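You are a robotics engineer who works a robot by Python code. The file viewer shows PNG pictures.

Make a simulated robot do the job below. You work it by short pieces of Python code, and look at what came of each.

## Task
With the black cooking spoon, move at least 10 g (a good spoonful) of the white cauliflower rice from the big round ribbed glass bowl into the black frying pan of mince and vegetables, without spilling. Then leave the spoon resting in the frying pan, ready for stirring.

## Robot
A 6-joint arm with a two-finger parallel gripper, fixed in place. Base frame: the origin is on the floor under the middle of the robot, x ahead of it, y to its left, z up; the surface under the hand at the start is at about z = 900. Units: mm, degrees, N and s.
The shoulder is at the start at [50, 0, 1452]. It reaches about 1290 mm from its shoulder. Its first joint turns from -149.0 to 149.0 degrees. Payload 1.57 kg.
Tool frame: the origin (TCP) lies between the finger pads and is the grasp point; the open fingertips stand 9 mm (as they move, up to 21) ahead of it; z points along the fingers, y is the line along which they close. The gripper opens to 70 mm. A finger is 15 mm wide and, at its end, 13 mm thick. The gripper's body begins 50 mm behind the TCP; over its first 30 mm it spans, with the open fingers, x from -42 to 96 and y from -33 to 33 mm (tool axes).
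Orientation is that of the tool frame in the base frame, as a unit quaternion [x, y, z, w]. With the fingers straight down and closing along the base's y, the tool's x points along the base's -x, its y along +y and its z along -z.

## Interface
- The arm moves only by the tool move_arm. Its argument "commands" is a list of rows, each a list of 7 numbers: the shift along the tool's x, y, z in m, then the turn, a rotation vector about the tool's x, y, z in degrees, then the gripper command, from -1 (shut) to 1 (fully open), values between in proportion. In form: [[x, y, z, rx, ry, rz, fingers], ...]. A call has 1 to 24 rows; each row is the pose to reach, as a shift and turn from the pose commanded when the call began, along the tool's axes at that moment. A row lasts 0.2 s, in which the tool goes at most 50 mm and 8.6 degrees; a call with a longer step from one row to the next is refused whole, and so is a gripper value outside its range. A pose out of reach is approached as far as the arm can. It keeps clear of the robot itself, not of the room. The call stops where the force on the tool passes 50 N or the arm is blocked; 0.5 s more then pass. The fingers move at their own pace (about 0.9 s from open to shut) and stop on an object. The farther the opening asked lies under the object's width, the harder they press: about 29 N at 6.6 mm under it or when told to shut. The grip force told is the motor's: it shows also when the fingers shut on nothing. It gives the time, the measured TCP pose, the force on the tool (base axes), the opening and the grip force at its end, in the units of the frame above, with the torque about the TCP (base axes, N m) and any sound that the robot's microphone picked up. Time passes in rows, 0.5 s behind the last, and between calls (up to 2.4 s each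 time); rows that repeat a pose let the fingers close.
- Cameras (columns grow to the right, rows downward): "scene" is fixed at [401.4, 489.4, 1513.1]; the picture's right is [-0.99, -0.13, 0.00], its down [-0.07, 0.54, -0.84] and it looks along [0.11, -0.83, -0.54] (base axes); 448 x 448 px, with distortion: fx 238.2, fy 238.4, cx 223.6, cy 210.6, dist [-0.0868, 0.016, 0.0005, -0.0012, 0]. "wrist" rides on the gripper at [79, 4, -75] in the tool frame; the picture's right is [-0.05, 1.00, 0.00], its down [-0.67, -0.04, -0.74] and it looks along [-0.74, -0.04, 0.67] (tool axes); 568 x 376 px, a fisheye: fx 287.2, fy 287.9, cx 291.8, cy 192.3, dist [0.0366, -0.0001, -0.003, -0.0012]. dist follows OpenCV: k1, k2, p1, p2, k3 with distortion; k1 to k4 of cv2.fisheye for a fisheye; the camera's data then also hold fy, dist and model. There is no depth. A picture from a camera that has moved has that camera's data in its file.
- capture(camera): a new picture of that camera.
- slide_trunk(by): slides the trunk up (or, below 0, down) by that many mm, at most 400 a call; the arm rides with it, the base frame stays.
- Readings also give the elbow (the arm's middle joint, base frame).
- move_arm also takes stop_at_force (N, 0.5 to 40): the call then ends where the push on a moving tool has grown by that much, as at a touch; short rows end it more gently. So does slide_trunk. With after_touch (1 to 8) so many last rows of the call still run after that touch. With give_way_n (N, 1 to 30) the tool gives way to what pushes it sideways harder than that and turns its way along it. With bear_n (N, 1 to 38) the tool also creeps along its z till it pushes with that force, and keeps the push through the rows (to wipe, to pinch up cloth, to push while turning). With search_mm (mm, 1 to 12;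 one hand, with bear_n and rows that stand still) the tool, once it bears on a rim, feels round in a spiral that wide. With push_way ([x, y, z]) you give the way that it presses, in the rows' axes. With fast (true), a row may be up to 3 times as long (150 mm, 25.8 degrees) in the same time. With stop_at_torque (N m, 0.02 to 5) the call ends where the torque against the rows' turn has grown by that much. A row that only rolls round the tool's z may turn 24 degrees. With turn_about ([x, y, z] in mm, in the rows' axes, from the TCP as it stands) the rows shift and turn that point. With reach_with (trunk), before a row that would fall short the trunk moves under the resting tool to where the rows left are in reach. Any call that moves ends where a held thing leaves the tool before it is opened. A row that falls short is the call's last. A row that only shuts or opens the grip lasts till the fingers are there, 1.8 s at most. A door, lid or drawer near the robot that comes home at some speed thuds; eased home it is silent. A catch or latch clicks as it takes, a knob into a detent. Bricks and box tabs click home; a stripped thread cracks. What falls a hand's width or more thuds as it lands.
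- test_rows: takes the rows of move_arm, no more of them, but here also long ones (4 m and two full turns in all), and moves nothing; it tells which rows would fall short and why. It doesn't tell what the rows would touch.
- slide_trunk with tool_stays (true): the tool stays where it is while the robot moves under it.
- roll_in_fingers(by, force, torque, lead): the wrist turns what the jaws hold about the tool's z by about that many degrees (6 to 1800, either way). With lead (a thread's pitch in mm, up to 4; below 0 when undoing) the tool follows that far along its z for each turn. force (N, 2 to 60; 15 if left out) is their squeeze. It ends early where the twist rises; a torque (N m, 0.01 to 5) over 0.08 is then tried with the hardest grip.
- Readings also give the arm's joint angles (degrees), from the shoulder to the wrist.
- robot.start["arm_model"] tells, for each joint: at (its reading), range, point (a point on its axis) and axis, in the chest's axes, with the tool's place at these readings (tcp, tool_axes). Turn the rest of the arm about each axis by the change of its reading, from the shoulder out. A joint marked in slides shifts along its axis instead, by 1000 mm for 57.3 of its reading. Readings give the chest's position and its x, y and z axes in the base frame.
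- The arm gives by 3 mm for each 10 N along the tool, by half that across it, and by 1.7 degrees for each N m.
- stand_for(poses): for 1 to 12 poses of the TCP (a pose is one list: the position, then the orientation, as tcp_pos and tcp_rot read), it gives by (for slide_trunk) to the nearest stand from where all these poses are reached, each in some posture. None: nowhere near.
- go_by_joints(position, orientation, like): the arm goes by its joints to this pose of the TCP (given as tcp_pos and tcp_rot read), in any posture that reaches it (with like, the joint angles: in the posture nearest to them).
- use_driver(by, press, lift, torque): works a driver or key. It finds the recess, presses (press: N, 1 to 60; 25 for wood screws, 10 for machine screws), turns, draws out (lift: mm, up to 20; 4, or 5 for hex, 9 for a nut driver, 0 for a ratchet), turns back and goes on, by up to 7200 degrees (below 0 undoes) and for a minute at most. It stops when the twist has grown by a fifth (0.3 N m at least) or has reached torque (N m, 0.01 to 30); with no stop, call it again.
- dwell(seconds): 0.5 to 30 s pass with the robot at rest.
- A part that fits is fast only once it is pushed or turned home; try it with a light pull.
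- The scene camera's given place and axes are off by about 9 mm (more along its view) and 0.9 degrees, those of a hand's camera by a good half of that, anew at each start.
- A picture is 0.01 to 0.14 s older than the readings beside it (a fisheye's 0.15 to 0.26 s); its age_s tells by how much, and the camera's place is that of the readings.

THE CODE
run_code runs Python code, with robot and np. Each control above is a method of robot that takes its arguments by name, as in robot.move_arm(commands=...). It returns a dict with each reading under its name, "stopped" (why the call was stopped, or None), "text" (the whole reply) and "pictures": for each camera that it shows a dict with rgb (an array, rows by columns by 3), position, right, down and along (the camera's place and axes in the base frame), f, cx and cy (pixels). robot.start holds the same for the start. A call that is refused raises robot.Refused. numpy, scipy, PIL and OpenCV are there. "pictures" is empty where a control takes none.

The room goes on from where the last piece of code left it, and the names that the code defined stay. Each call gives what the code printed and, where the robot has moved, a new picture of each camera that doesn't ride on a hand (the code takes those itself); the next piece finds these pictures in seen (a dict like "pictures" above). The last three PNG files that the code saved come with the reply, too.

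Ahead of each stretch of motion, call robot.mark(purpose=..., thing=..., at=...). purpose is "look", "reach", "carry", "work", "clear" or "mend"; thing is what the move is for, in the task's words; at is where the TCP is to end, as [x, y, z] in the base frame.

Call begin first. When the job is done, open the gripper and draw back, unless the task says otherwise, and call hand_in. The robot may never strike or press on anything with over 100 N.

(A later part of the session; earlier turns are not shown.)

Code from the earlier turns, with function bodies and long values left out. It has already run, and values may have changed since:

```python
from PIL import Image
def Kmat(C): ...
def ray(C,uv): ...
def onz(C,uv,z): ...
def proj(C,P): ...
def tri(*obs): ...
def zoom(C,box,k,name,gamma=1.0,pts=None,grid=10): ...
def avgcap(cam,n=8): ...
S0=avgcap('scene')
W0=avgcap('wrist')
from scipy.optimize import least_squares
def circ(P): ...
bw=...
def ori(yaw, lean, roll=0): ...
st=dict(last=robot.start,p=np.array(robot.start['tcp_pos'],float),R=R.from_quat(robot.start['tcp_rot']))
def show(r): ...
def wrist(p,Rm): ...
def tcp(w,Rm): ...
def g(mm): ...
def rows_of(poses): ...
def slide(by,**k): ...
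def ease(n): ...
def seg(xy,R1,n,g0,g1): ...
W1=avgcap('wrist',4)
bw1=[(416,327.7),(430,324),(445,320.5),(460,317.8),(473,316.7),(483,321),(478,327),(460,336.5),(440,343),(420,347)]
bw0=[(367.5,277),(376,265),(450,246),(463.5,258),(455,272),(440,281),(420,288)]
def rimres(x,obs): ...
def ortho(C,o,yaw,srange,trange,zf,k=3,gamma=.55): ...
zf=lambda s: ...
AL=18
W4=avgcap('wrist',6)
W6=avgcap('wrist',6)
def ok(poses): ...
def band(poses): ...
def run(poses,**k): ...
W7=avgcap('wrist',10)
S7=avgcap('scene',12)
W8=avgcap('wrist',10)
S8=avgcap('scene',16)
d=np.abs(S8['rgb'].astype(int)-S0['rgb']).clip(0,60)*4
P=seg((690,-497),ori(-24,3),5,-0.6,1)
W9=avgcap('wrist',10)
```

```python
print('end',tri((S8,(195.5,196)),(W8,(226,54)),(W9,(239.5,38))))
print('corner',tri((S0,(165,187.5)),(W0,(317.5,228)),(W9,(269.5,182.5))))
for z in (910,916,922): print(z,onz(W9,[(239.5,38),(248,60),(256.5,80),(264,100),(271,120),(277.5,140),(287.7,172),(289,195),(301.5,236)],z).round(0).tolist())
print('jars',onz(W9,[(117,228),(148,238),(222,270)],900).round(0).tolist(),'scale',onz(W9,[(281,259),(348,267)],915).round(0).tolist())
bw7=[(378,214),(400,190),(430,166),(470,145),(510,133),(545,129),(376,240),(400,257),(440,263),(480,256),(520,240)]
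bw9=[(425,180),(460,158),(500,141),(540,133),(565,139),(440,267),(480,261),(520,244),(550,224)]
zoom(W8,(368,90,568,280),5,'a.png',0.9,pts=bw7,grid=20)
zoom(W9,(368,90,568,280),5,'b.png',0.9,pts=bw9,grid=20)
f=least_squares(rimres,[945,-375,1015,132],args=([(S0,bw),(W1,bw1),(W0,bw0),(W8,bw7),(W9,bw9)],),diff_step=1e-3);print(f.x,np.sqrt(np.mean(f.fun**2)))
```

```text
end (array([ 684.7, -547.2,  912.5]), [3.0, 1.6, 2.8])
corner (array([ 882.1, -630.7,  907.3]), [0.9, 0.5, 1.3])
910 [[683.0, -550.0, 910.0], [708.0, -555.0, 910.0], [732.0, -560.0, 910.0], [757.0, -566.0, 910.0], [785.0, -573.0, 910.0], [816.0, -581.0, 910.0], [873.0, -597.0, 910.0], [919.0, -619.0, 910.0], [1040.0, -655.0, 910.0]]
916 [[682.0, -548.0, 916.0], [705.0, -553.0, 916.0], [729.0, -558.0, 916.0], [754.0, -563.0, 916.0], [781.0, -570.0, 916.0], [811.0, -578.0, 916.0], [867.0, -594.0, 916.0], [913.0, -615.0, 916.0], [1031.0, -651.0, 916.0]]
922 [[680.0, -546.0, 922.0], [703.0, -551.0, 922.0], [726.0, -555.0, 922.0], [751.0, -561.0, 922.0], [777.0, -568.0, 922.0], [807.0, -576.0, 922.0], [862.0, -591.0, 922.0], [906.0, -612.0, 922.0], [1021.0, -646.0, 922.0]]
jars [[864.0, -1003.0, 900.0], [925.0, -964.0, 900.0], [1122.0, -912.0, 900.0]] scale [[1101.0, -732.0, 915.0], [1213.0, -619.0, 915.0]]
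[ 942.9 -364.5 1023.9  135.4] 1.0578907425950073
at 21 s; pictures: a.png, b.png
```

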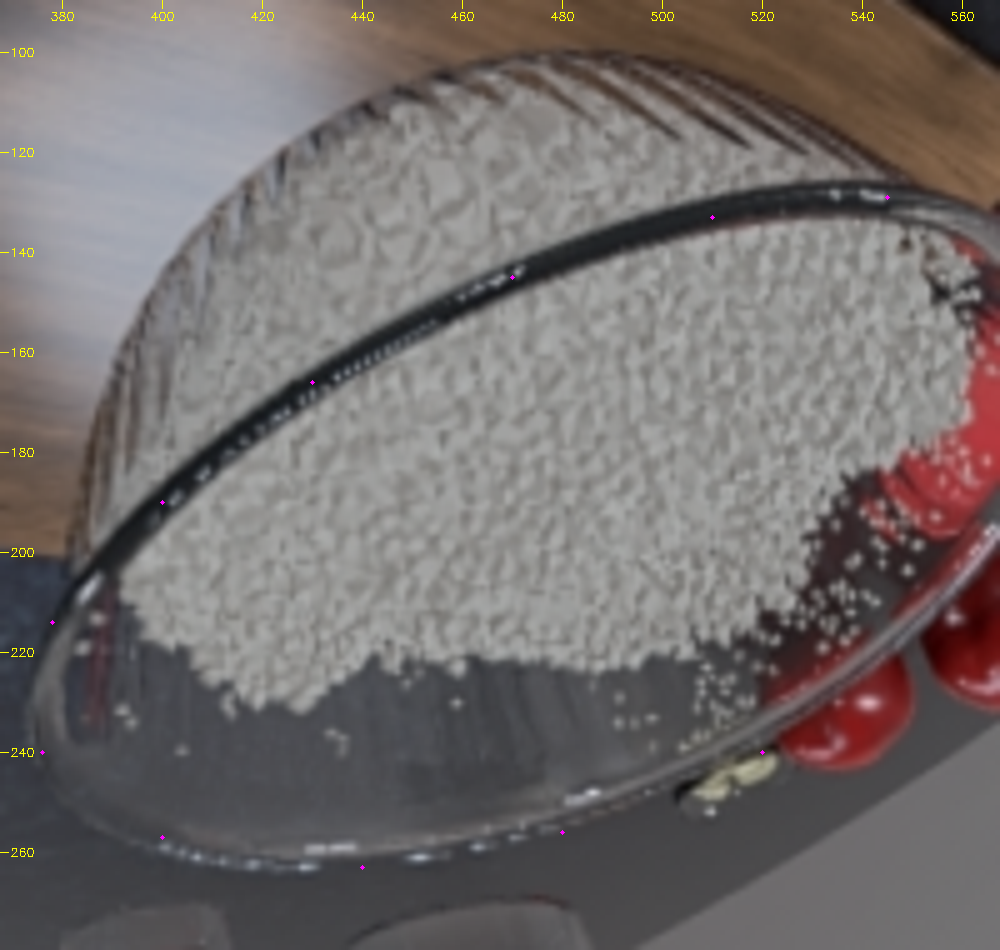

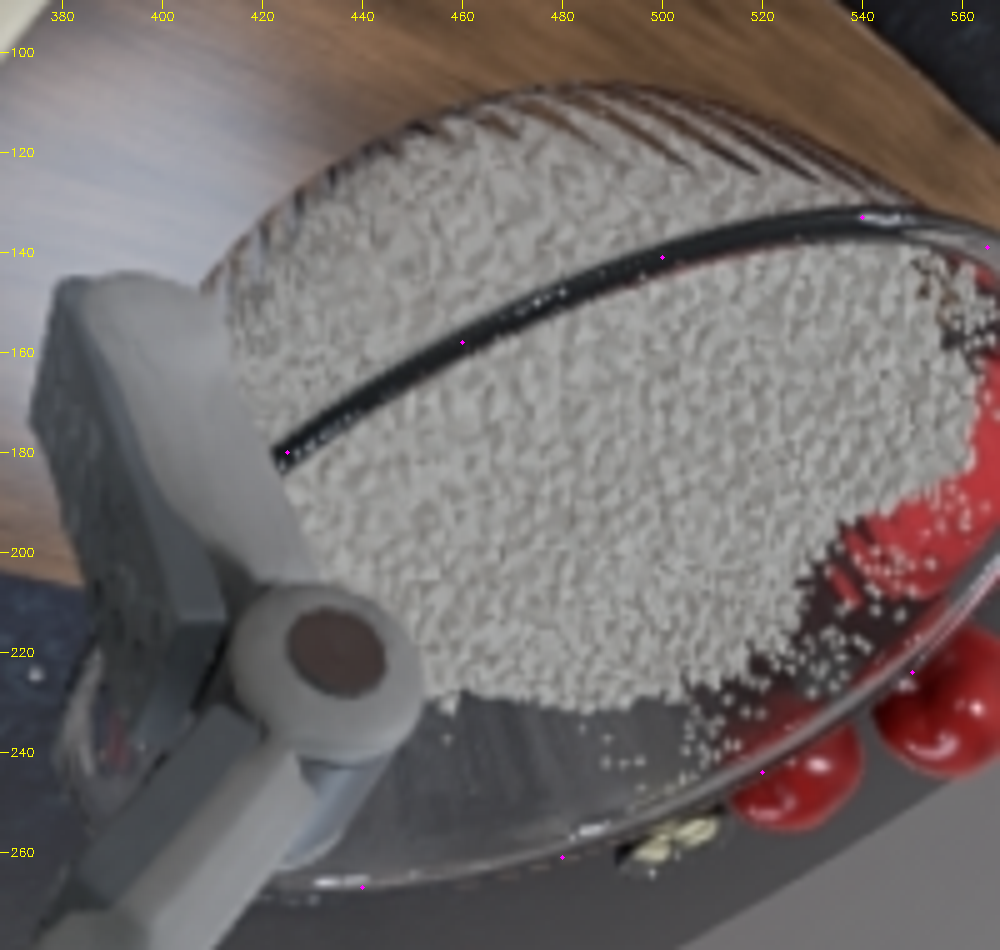

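```python
robot.mark(purpose='mend',thing='black cooking spoon',at=[758,-564,927])
r=run(seg((758,-563.5),ori(-12.5,1),5,1,g(32)))
W10=avgcap('wrist',8)
if not r['bad']:
    r=slide(965-r['tcp_pos'][2])
    W11=avgcap('wrist',8)
    zoom(W10,(0,0,568,376),2,'a.png',0.7,grid=50)
    zoom(W11,(0,0,568,376),2,'b.png',0.55,grid=50)
    zf2=lambda s:910+s*10/190
    Image.fromarray(np.vstack([ortho(C,(683,-549),-12.5,(-20,340),(-45,45),zf2) for C in (W9,W10,W11)])).save('c.png')
```

```text
band ......########.......
{'stopped': None, 't': 22.4, 'tcp_pos': [759.1, -562.8, 1107.9], 'tcp_rot': [0.107, 0.994, -0.001, 0.007], 'contact_force': [-0.4, -0.6, 0.7], 'wrist_torque': [-0.03, -0.02, -0.02], 'opening': 31.5, 'grip_force': 0.0, 'joint angles': [38.6, 0.0, 12.1, 12.1, 0.4, -89.2, -26.2], 'chest position': [-0.1, -1.2, 1295.6]}
  > joints allow a turn about the tool's z of: [190.0, -140.0]
cmd [ 758.  -563.5 1109.5] err [ 1.1  0.7 -1.6] [0.  0.2 0.2]
{'stopped': None, 't': 24.5, 'tcp_pos': [759.7, -564.3, 965.5], 'tcp_rot': [0.108, 0.994, -0.001, 0.008], 'contact_force': [0.0, -0.3, 0.4], 'wrist_torque': [0.0, 0.02, 0.01], 'opening': 31.5, 'grip_force': 0.1, 'joint angles': [38.6, 0.0, 12.1, 12.1, 0.4, -89.2, -26.2], 'chest position': [0.6, -0.6, 1152.2]}
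at 25 s; pictures: scene, a.png, b.png, c.png
```

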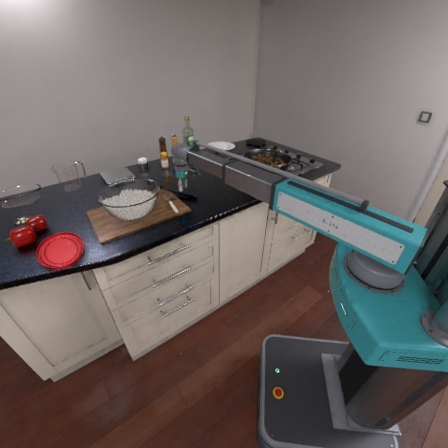

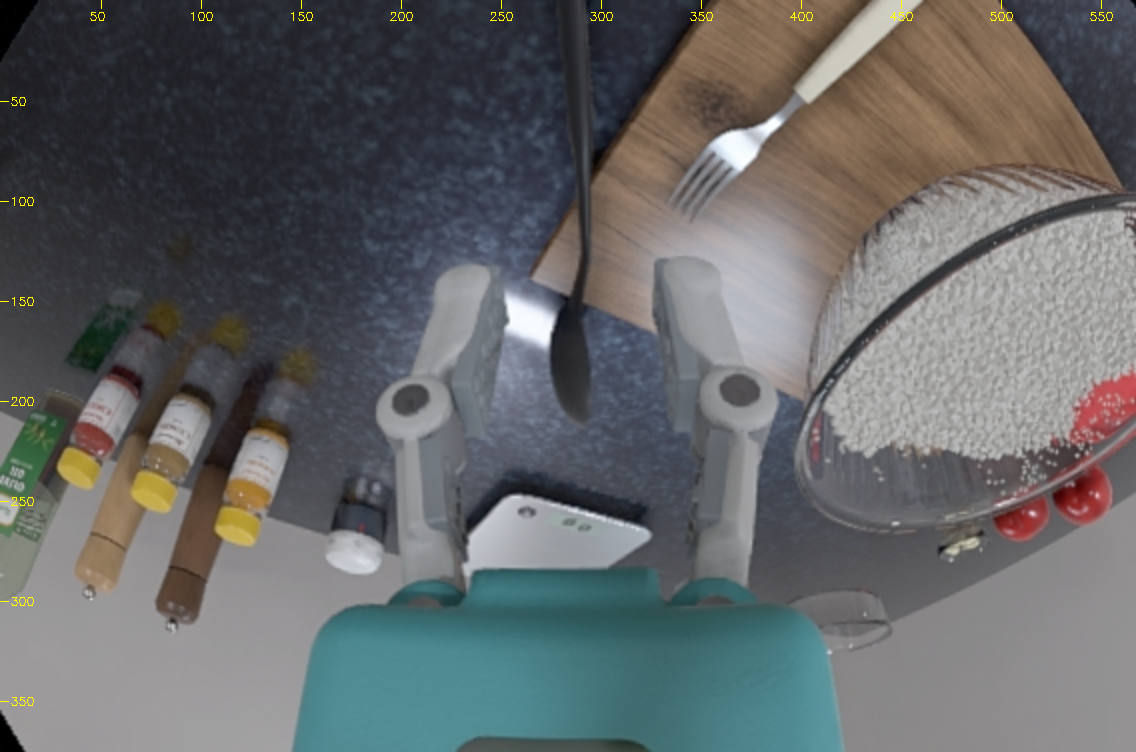

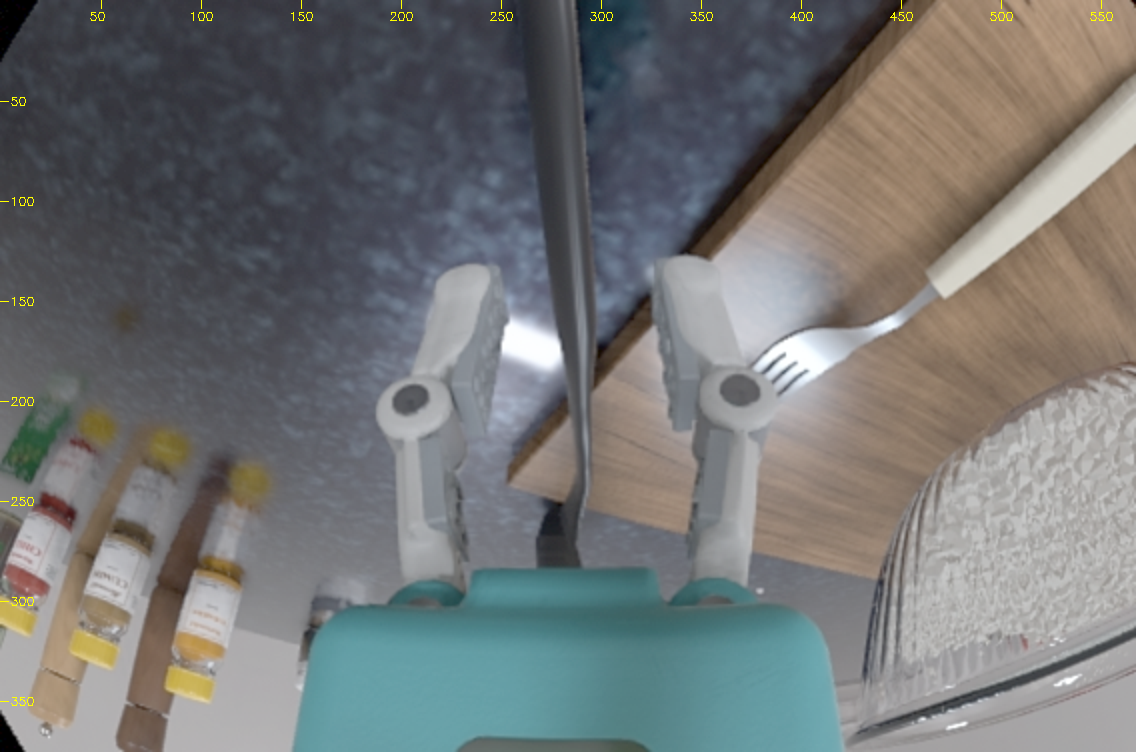

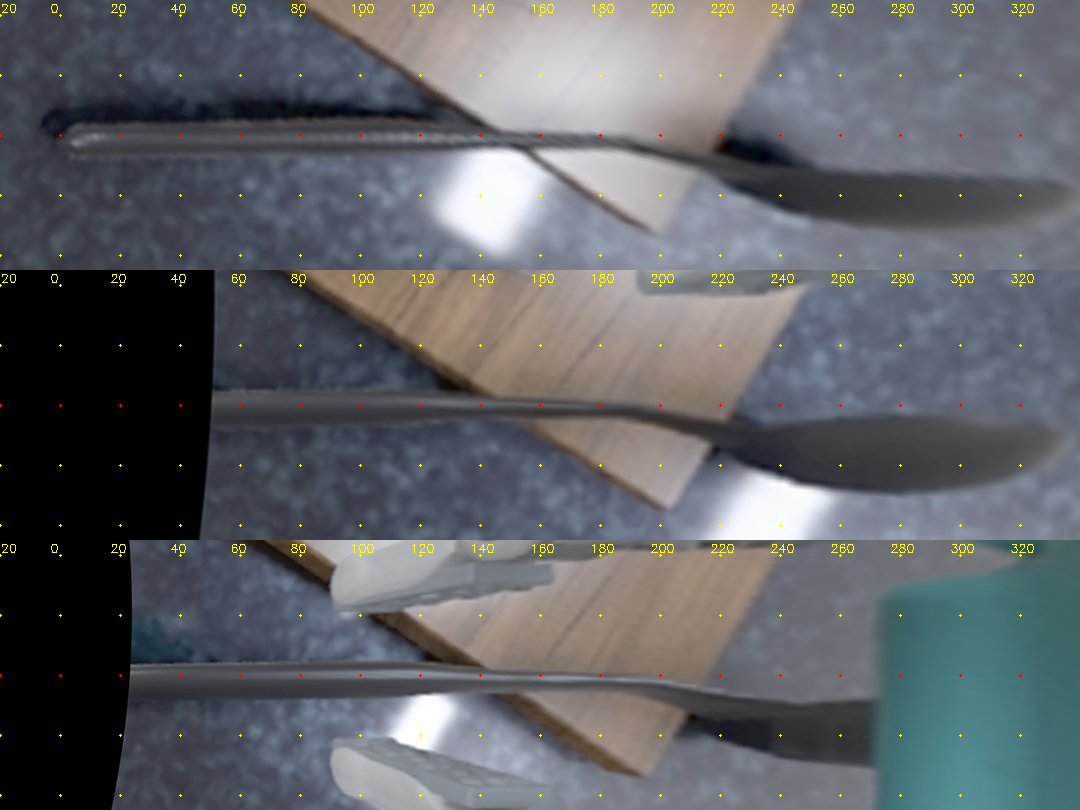

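```python
robot.mark(purpose='mend',thing='black cooking spoon',at=[758,-565,927])
r=slide(926-965.5,stop_at_force=8)
assert not r['stopped']
n=st['R'].apply([0,1,0]);p=st['p']-2*n;Rm=st['R']
r=run([(p,Rm,g(20)),(p,Rm,-1),(p,Rm,-1)])
W12=avgcap('wrist',4);zoom(W12,(0,0,568,376),2,'a.png',0.6,grid=50)
assert 4<r['opening']<16
robot.mark(purpose='mend',thing='black cooking spoon',at=[735,-605,936])
r=run(seg((735,-605),ori(-35,1,38),8,-1,-1))
W13=avgcap('wrist',4);zoom(W13,(0,0,568,376),2,'b.png',0.6,grid=50)
S13=avgcap('scene',8);zoom(S13,(135,140,235,215),12,'c.png',0.55)
```

```text
{'stopped': None, 't': 27.4, 'tcp_pos': [759.4, -563.2, 926.7], 'tcp_rot': [0.108, 0.994, -0.001, 0.008], 'contact_force': [-0.3, -0.6, 0.4], 'wrist_torque': [0.03, 0.01, -0.01], 'opening': 31.5, 'grip_force': 0.0, 'joint angles': [38.5, 0.0, 12.1, 12.1, 0.4, -89.2, -26.2], 'chest position': [-1.3, -1.1, 1112.9]}
band ....############.....
{'stopped': None, 't': 28.5, 'tcp_pos': [759.1, -565.3, 926.9], 'tcp_rot': [0.108, 0.994, -0.002, 0.008], 'contact_force': [-1.0, -1.1, 2.7], 'wrist_torque': [-0.03, 0.0, 0.0], 'opening': 11.1, 'grip_force': 28.9, 'joint angles': [38.7, 0.0, 12.2, 12.2, 0.3, -89.1, -26.3], 'chest position': [-1.5, -1.1, 1112.7]}
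  > mean force: [-0.08, -0.64, 2.23]
  > joints allow a turn about the tool's z of: [190.0, -140.0]
cmd [ 757.6 -565.5  926.8] err [1.5 0.2 0.1] [-0.1  0.1  0.1]
band .......########......
{'stopped': None, 't': 30.6, 'tcp_pos': [737.1, -604.9, 966.2], 'tcp_rot': [0.283, 0.902, 0.31, 0.106], 'contact_force': [-0.1, 1.0, 0.0], 'wrist_torque': [0.02, 0.03, -0.01], 'opening': 11.1, 'grip_force': 29.0, 'joint angles': [48.5, 0.0, 12.9, 12.9, 37.6, -97.5, -11.1], 'chest position': [-0.1, 0.1, 1112.2]}
  > joints allow a turn about the tool's z of: [180.0, -160.0]
cmd [ 735.  -605.   966.3] err [ 2.1  0.1 -0.1] [ 0.2 -0.  -0.1]
at 31 s; pictures: scene, a.png, b.png, c.png
```

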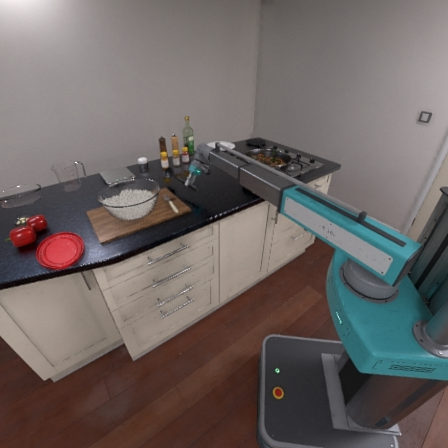

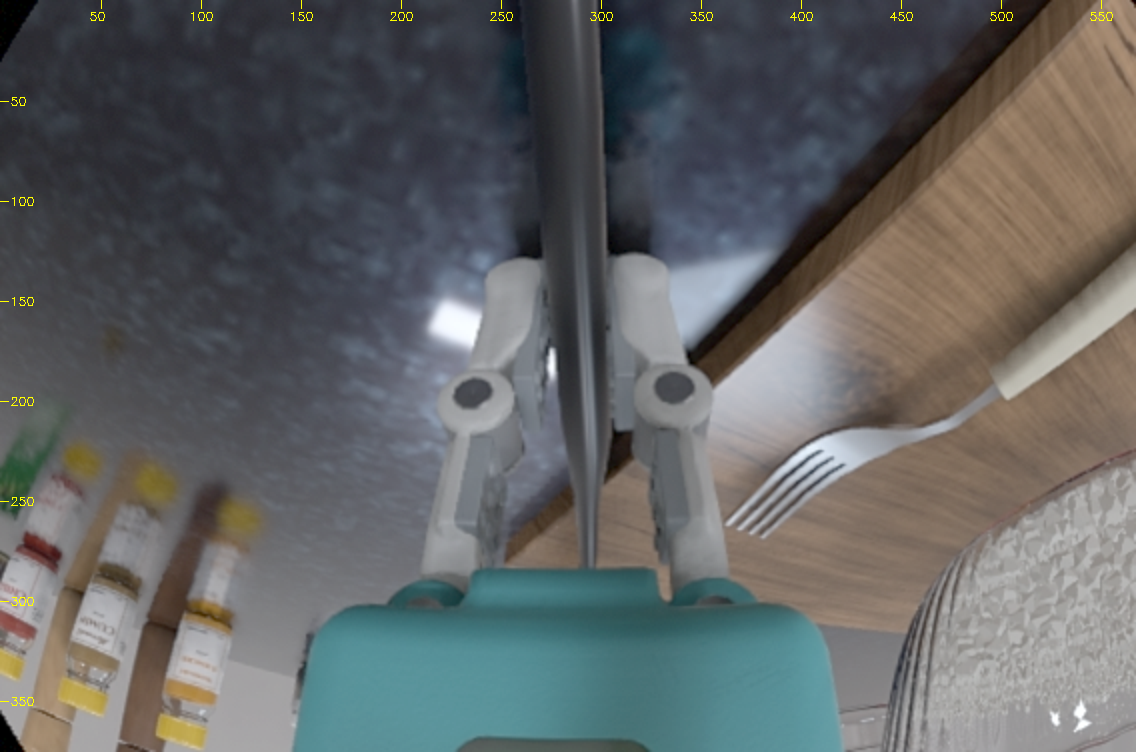

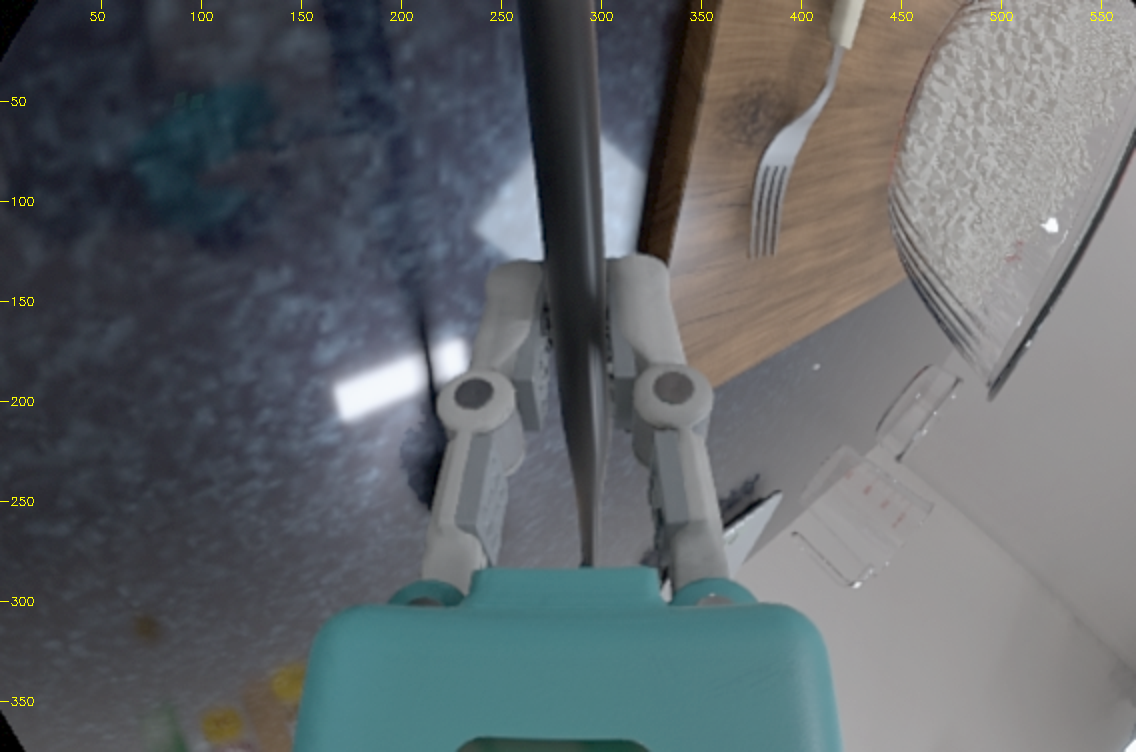

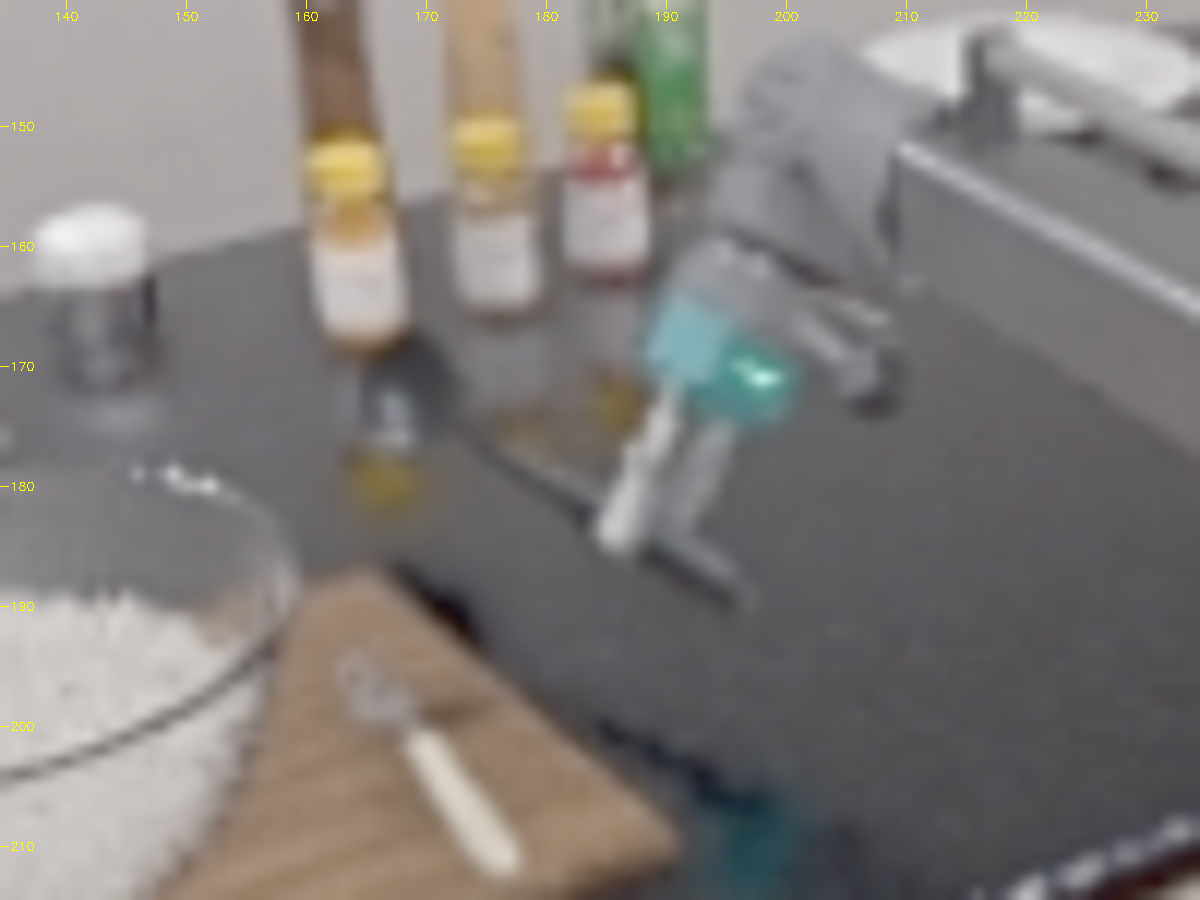

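```python
robot.mark(purpose='mend',thing='black cooking spoon',at=[735,-605,936])
r=slide(-30.5,stop_at_force=4)
p=st['p'];Rm=st['R']
r=run([(p,Rm,g(16)),(p,Rm,g(24)),(p,Rm,g(33))])
W14=avgcap('wrist',2);zoom(W14,(0,0,568,376),2,'b.png',0.6,grid=50)
S14=avgcap('scene',8);zoom(S14,(135,140,235,215),12,'c.png',0.55)
W14=avgcap('wrist',4);zoom(W14,(0,0,568,376),2,'a.png',0.6,grid=50)
```

```text
{'stopped': None, 't': 32.9, 'tcp_pos': [734.9, -605.1, 936.3], 'tcp_rot': [0.283, 0.902, 0.31, 0.106], 'contact_force': [-0.3, 0.8, -1.1], 'wrist_torque': [0.04, 0.04, -0.02], 'opening': 11.1, 'grip_force': 29.2, 'joint angles': [48.5, 0.0, 12.9, 12.9, 37.5, -97.4, -11.2], 'chest position': [0.5, 0.9, 1081.8]}
band ....############.....
{'stopped': None, 't': 34.3, 'tcp_pos': [736.5, -605.5, 934.7], 'tcp_rot': [0.282, 0.902, 0.308, 0.105], 'contact_force': [0.2, 0.6, -0.5], 'wrist_torque': [-0.01, 0.01, 0.0], 'opening': 32.4, 'grip_force': 0.0, 'joint angles': [48.5, 0.0, 13.0, 13.0, 37.5, -97.5, -11.1], 'chest position': [-0.2, 0.0, 1082.2]}
  > mean force: [0.06, 0.03, -0.28]
  > joints allow a turn about the tool's z of: [180.0, -160.0]
cmd [ 735.  -605.   935.9] err [ 1.5 -0.5 -1.2] [ 0.   0.1 -0. ]
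at 34 s; pictures: scene, b.png, c.png, a.png
```

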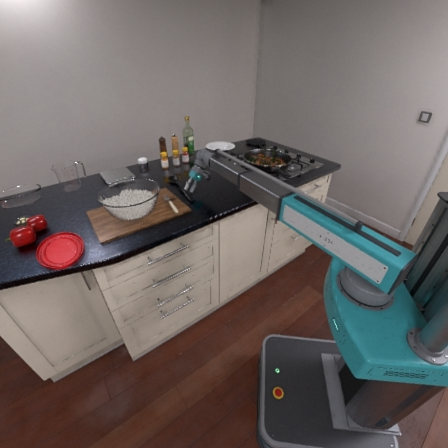

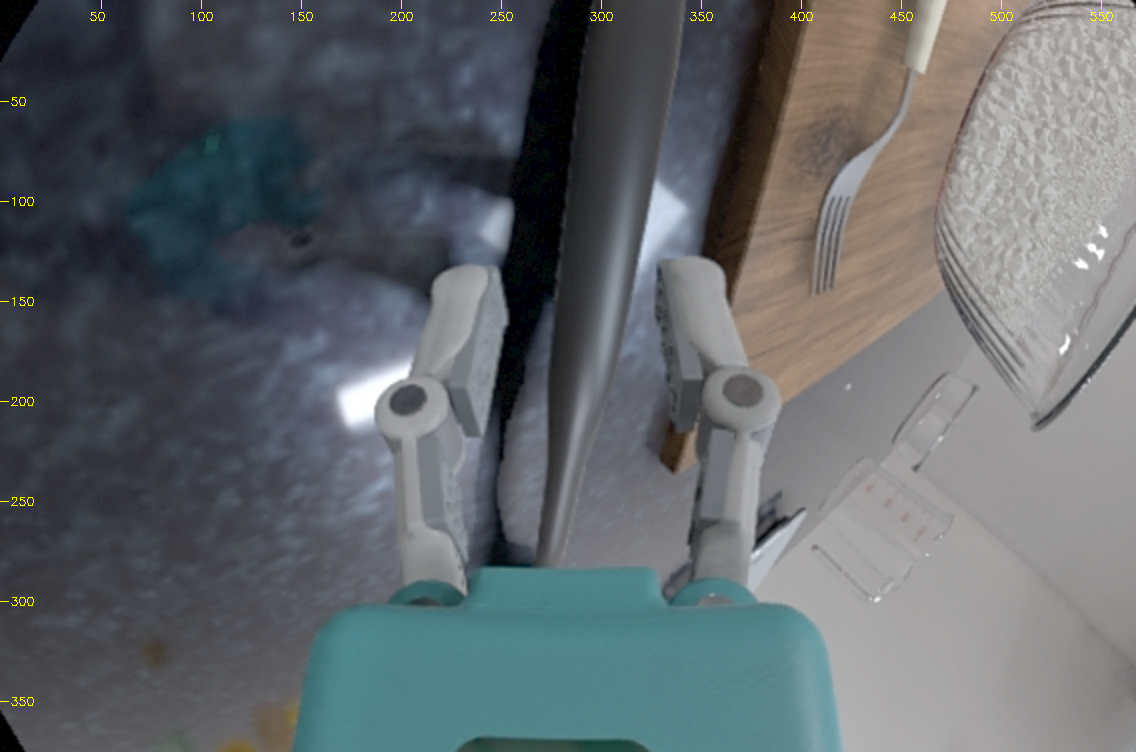

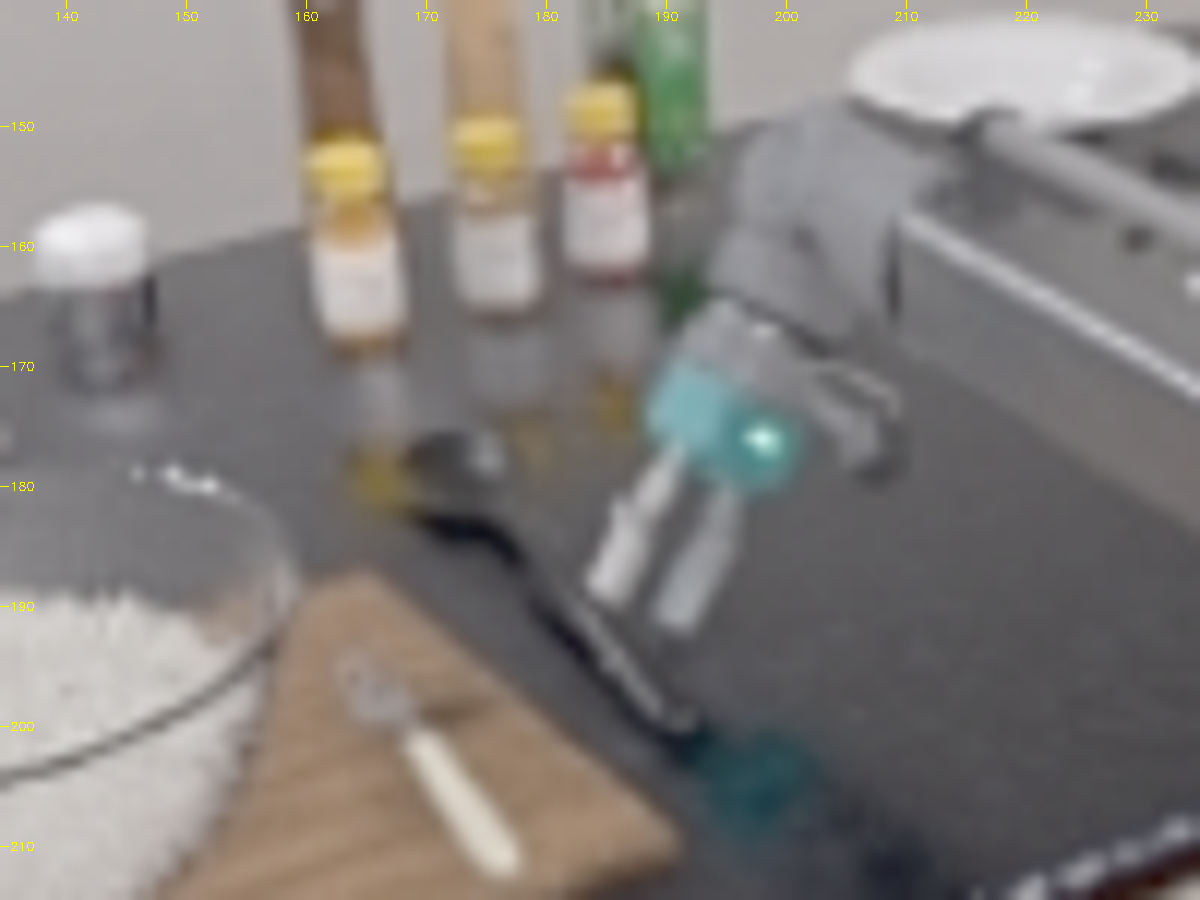

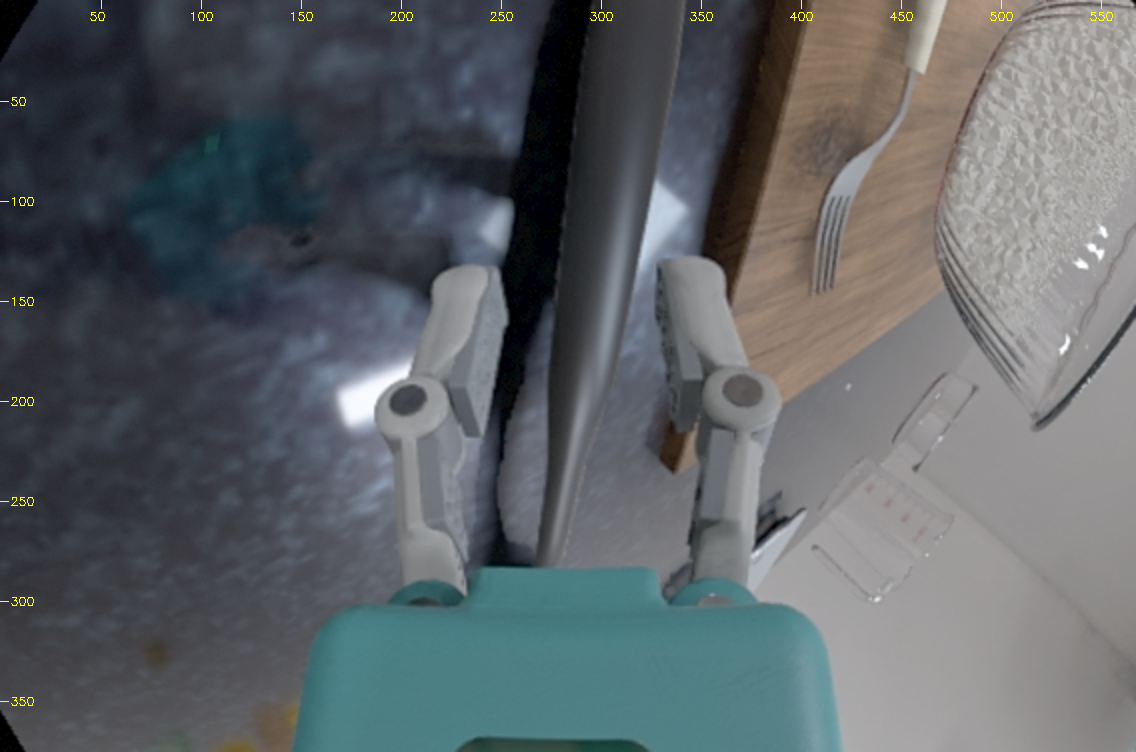

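```python
W14=avgcap('wrist',6);S14=avgcap('scene',8)
pts=[((316,10),906),((311,60),908),((305,110),910),((296.5,160),911.5),((288,205),913),((279.5,240),914.5),((274,280),917)]
Q=np.array([onz(W14,[uv],z)[0] for uv,z in pts]);print(Q)
k=np.polyfit(Q[:,0],Q[:,1],1);yaw2=np.degrees(np.arctan(k[0]));print(yaw2)
print('end by scene',onz(S14,[(193.3,200.3)],894),onz(S0,[(238.5,178)],894))
print('board edge',onz(W14,[(396,20),(378,100),(338,235)],913))
Image.fromarray(np.vstack([ortho(C,(690,-535),yaw2,(-20,340),(-45,65),zf) for C in (W14,)]+[ortho(S14,(690,-535),yaw2,(-20,340),(-45,65),lambda s:zf(s)-9)])).save('c.png')
```

```text
[[ 716.2 -543.8  906. ]
 [ 730.4 -559.6  908. ]
 [ 745.5 -577.   910. ]
 [ 762.2 -597.6  911.5]
 [ 780.  -620.5  913. ]
 [ 795.2 -642.8  914.5]
 [ 822.3 -675.1  917. ]]
-51.40873137541502
end by scene [[ 697.5 -534.9  894. ]] [[ 489.5 -833.4  894. ]]
board edge [[ 751.6 -509.9  913. ]
 [ 785.8 -541.6  913. ]
 [ 872.  -627.1  913. ]]
at 34 s; pictures: c.png
```

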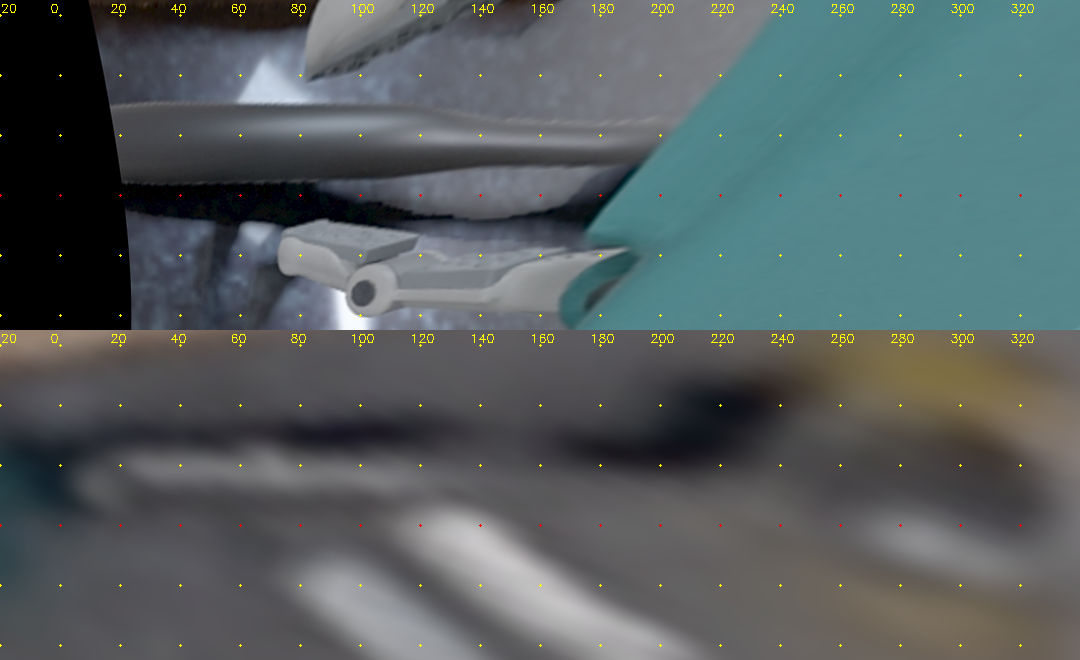

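```python
robot.mark(purpose='mend',thing='black cooking spoon',at=[761,-596,922])
r=slide(50)
r=run(seg((761,-596),ori(-51.3,AL),7,g(33),g(44)))
W15=avgcap('wrist',6);zoom(W15,(0,0,568,376),2,'b.png',0.6,grid=50)
Image.fromarray(np.vstack([ortho(W15,(703.7,-524.1),-51.4,(-20,340),(-45,45),zf),ortho(W4,(483,-824),-39.7,(-20,340),(-45,45),zf)])).save('c.png')
```

```text
{'stopped': None, 't': 35.5, 'tcp_pos': [735.8, -604.5, 984.3], 'tcp_rot': [0.283, 0.902, 0.308, 0.105], 'contact_force': [0.3, 0.6, 0.0], 'wrist_torque': [0.0, 0.01, -0.03], 'opening': 32.4, 'grip_force': 0.1, 'joint angles': [48.4, 0.0, 12.9, 12.9, 37.4, -97.5, -11.1], 'chest position': [0.0, -1.0, 1131.5]}
band ....#########........
{'stopped': None, 't': 37.3, 'tcp_pos': [762.5, -596.5, 953.9], 'tcp_rot': [0.428, 0.89, -0.069, 0.141], 'contact_force': [0.1, -0.2, -1.0], 'wrist_torque': [0.0, 0.0, 0.0], 'opening': 43.1, 'grip_force': 0.0, 'joint angles': [39.2, 0.0, 11.3, 11.3, -4.1, -72.3, 12.9], 'chest position': [-0.1, -0.9, 1131.2]}
  > joints allow a turn about the tool's z of: [160.0, -180.0]
cmd [ 761.  -596.   954.8] err [ 1.5 -0.5 -0.9] [-0.1  0.1 -0.1]
at 37 s; pictures: scene, b.png, c.png
```

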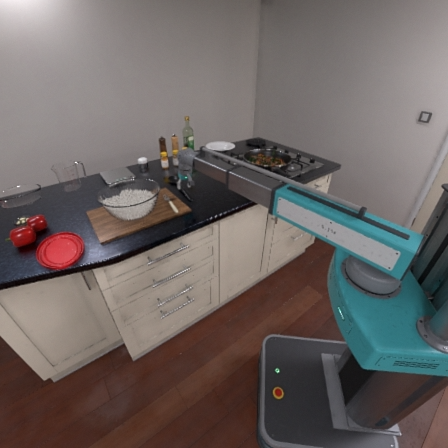

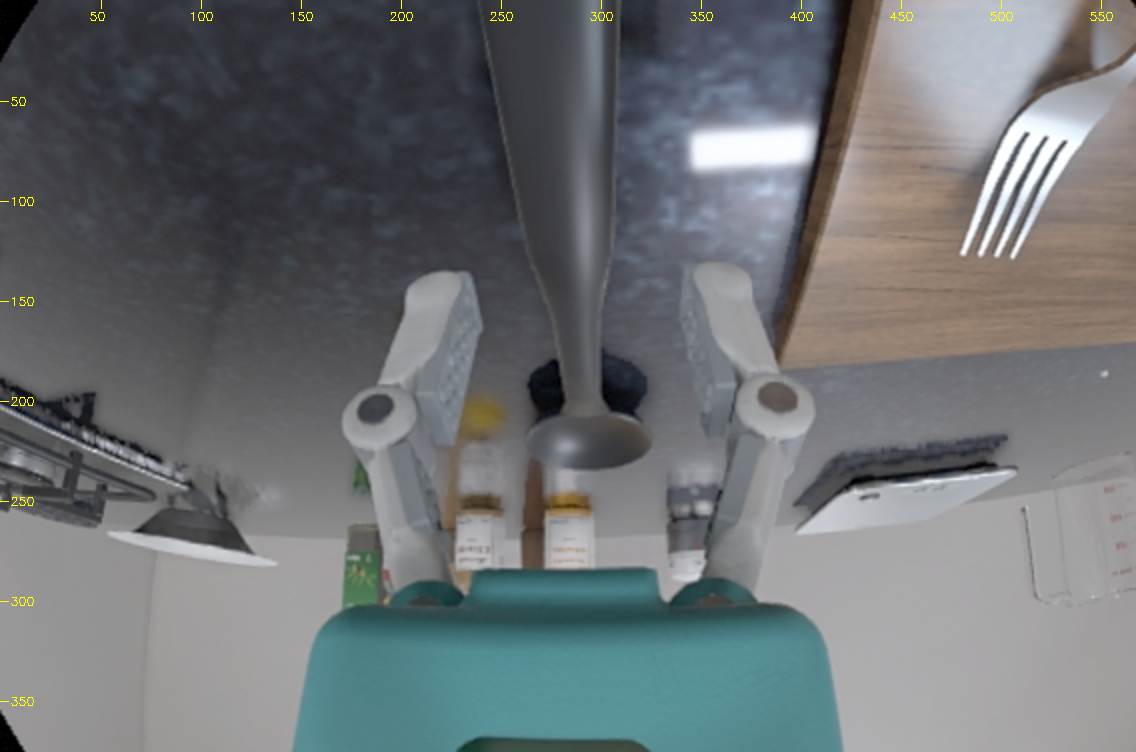

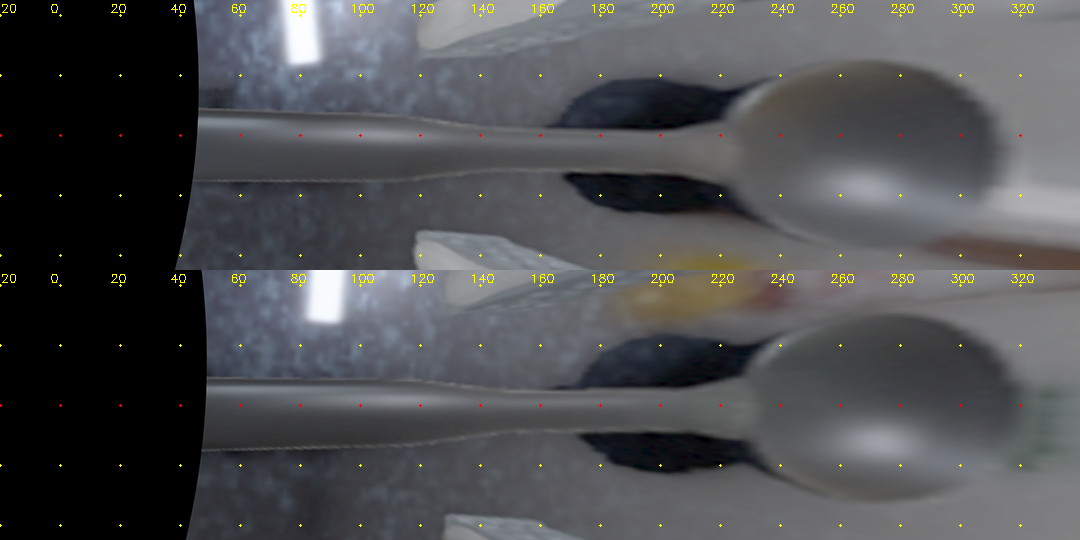

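```python
robot.mark(purpose='mend',thing='black cooking spoon',at=[756,-595,922])
r=slide(921.5-953.9,stop_at_force=6)
assert not r['stopped']
d=np.array([np.cos(np.radians(-52)),np.sin(np.radians(-52)),0]);n=st['R'].apply([0,1,0])
p=st['p']-3.2*n-4*d;Rm=ori(-52.1,AL)
r=run([(p,Rm,g(37)),(p,Rm,g(27)),(p,Rm,-1),(p,Rm,-1)])
W16=avgcap('wrist',6)
zoom(W16,(0,0,568,376),2,'b.png',0.6,grid=50)
zoom(W16,(190,100,390,280),5,'c.png',0.7,grid=20)
```

```text
{'stopped': None, 't': 39.7, 'tcp_pos': [763.9, -597.1, 921.3], 'tcp_rot': [0.427, 0.89, -0.068, 0.141], 'contact_force': [0.1, 0.1, 0.2], 'wrist_torque': [-0.01, 0.01, -0.03], 'opening': 43.1, 'grip_force': 0.2, 'joint angles': [39.2, 0.0, 11.3, 11.3, -4.0, -72.4, 12.8], 'chest position': [1.1, 0.6, 1099.7]}
band .....##########......
{'stopped': None, 't': 41.2, 'tcp_pos': [757.3, -597.1, 922.5], 'tcp_rot': [0.431, 0.889, -0.069, 0.14], 'contact_force': [0.8, 0.2, 1.5], 'wrist_torque': [0.0, 0.02, 0.01], 'opening': 22.6, 'grip_force': 28.6, 'joint angles': [39.3, 0.0, 11.1, 11.1, -4.1, -72.5, 13.2], 'chest position': [0.9, 0.7, 1099.8]}
  > mean force: [-0.1, -0.23, 0.46]
  > joints allow a turn about the tool's z of: [150.0, -180.0]
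cmd [ 756.  -594.8  923.3] err [ 1.3 -2.3 -0.8] [-0.   0.1  0.4]
at 41 s; pictures: scene, b.png, c.png
```

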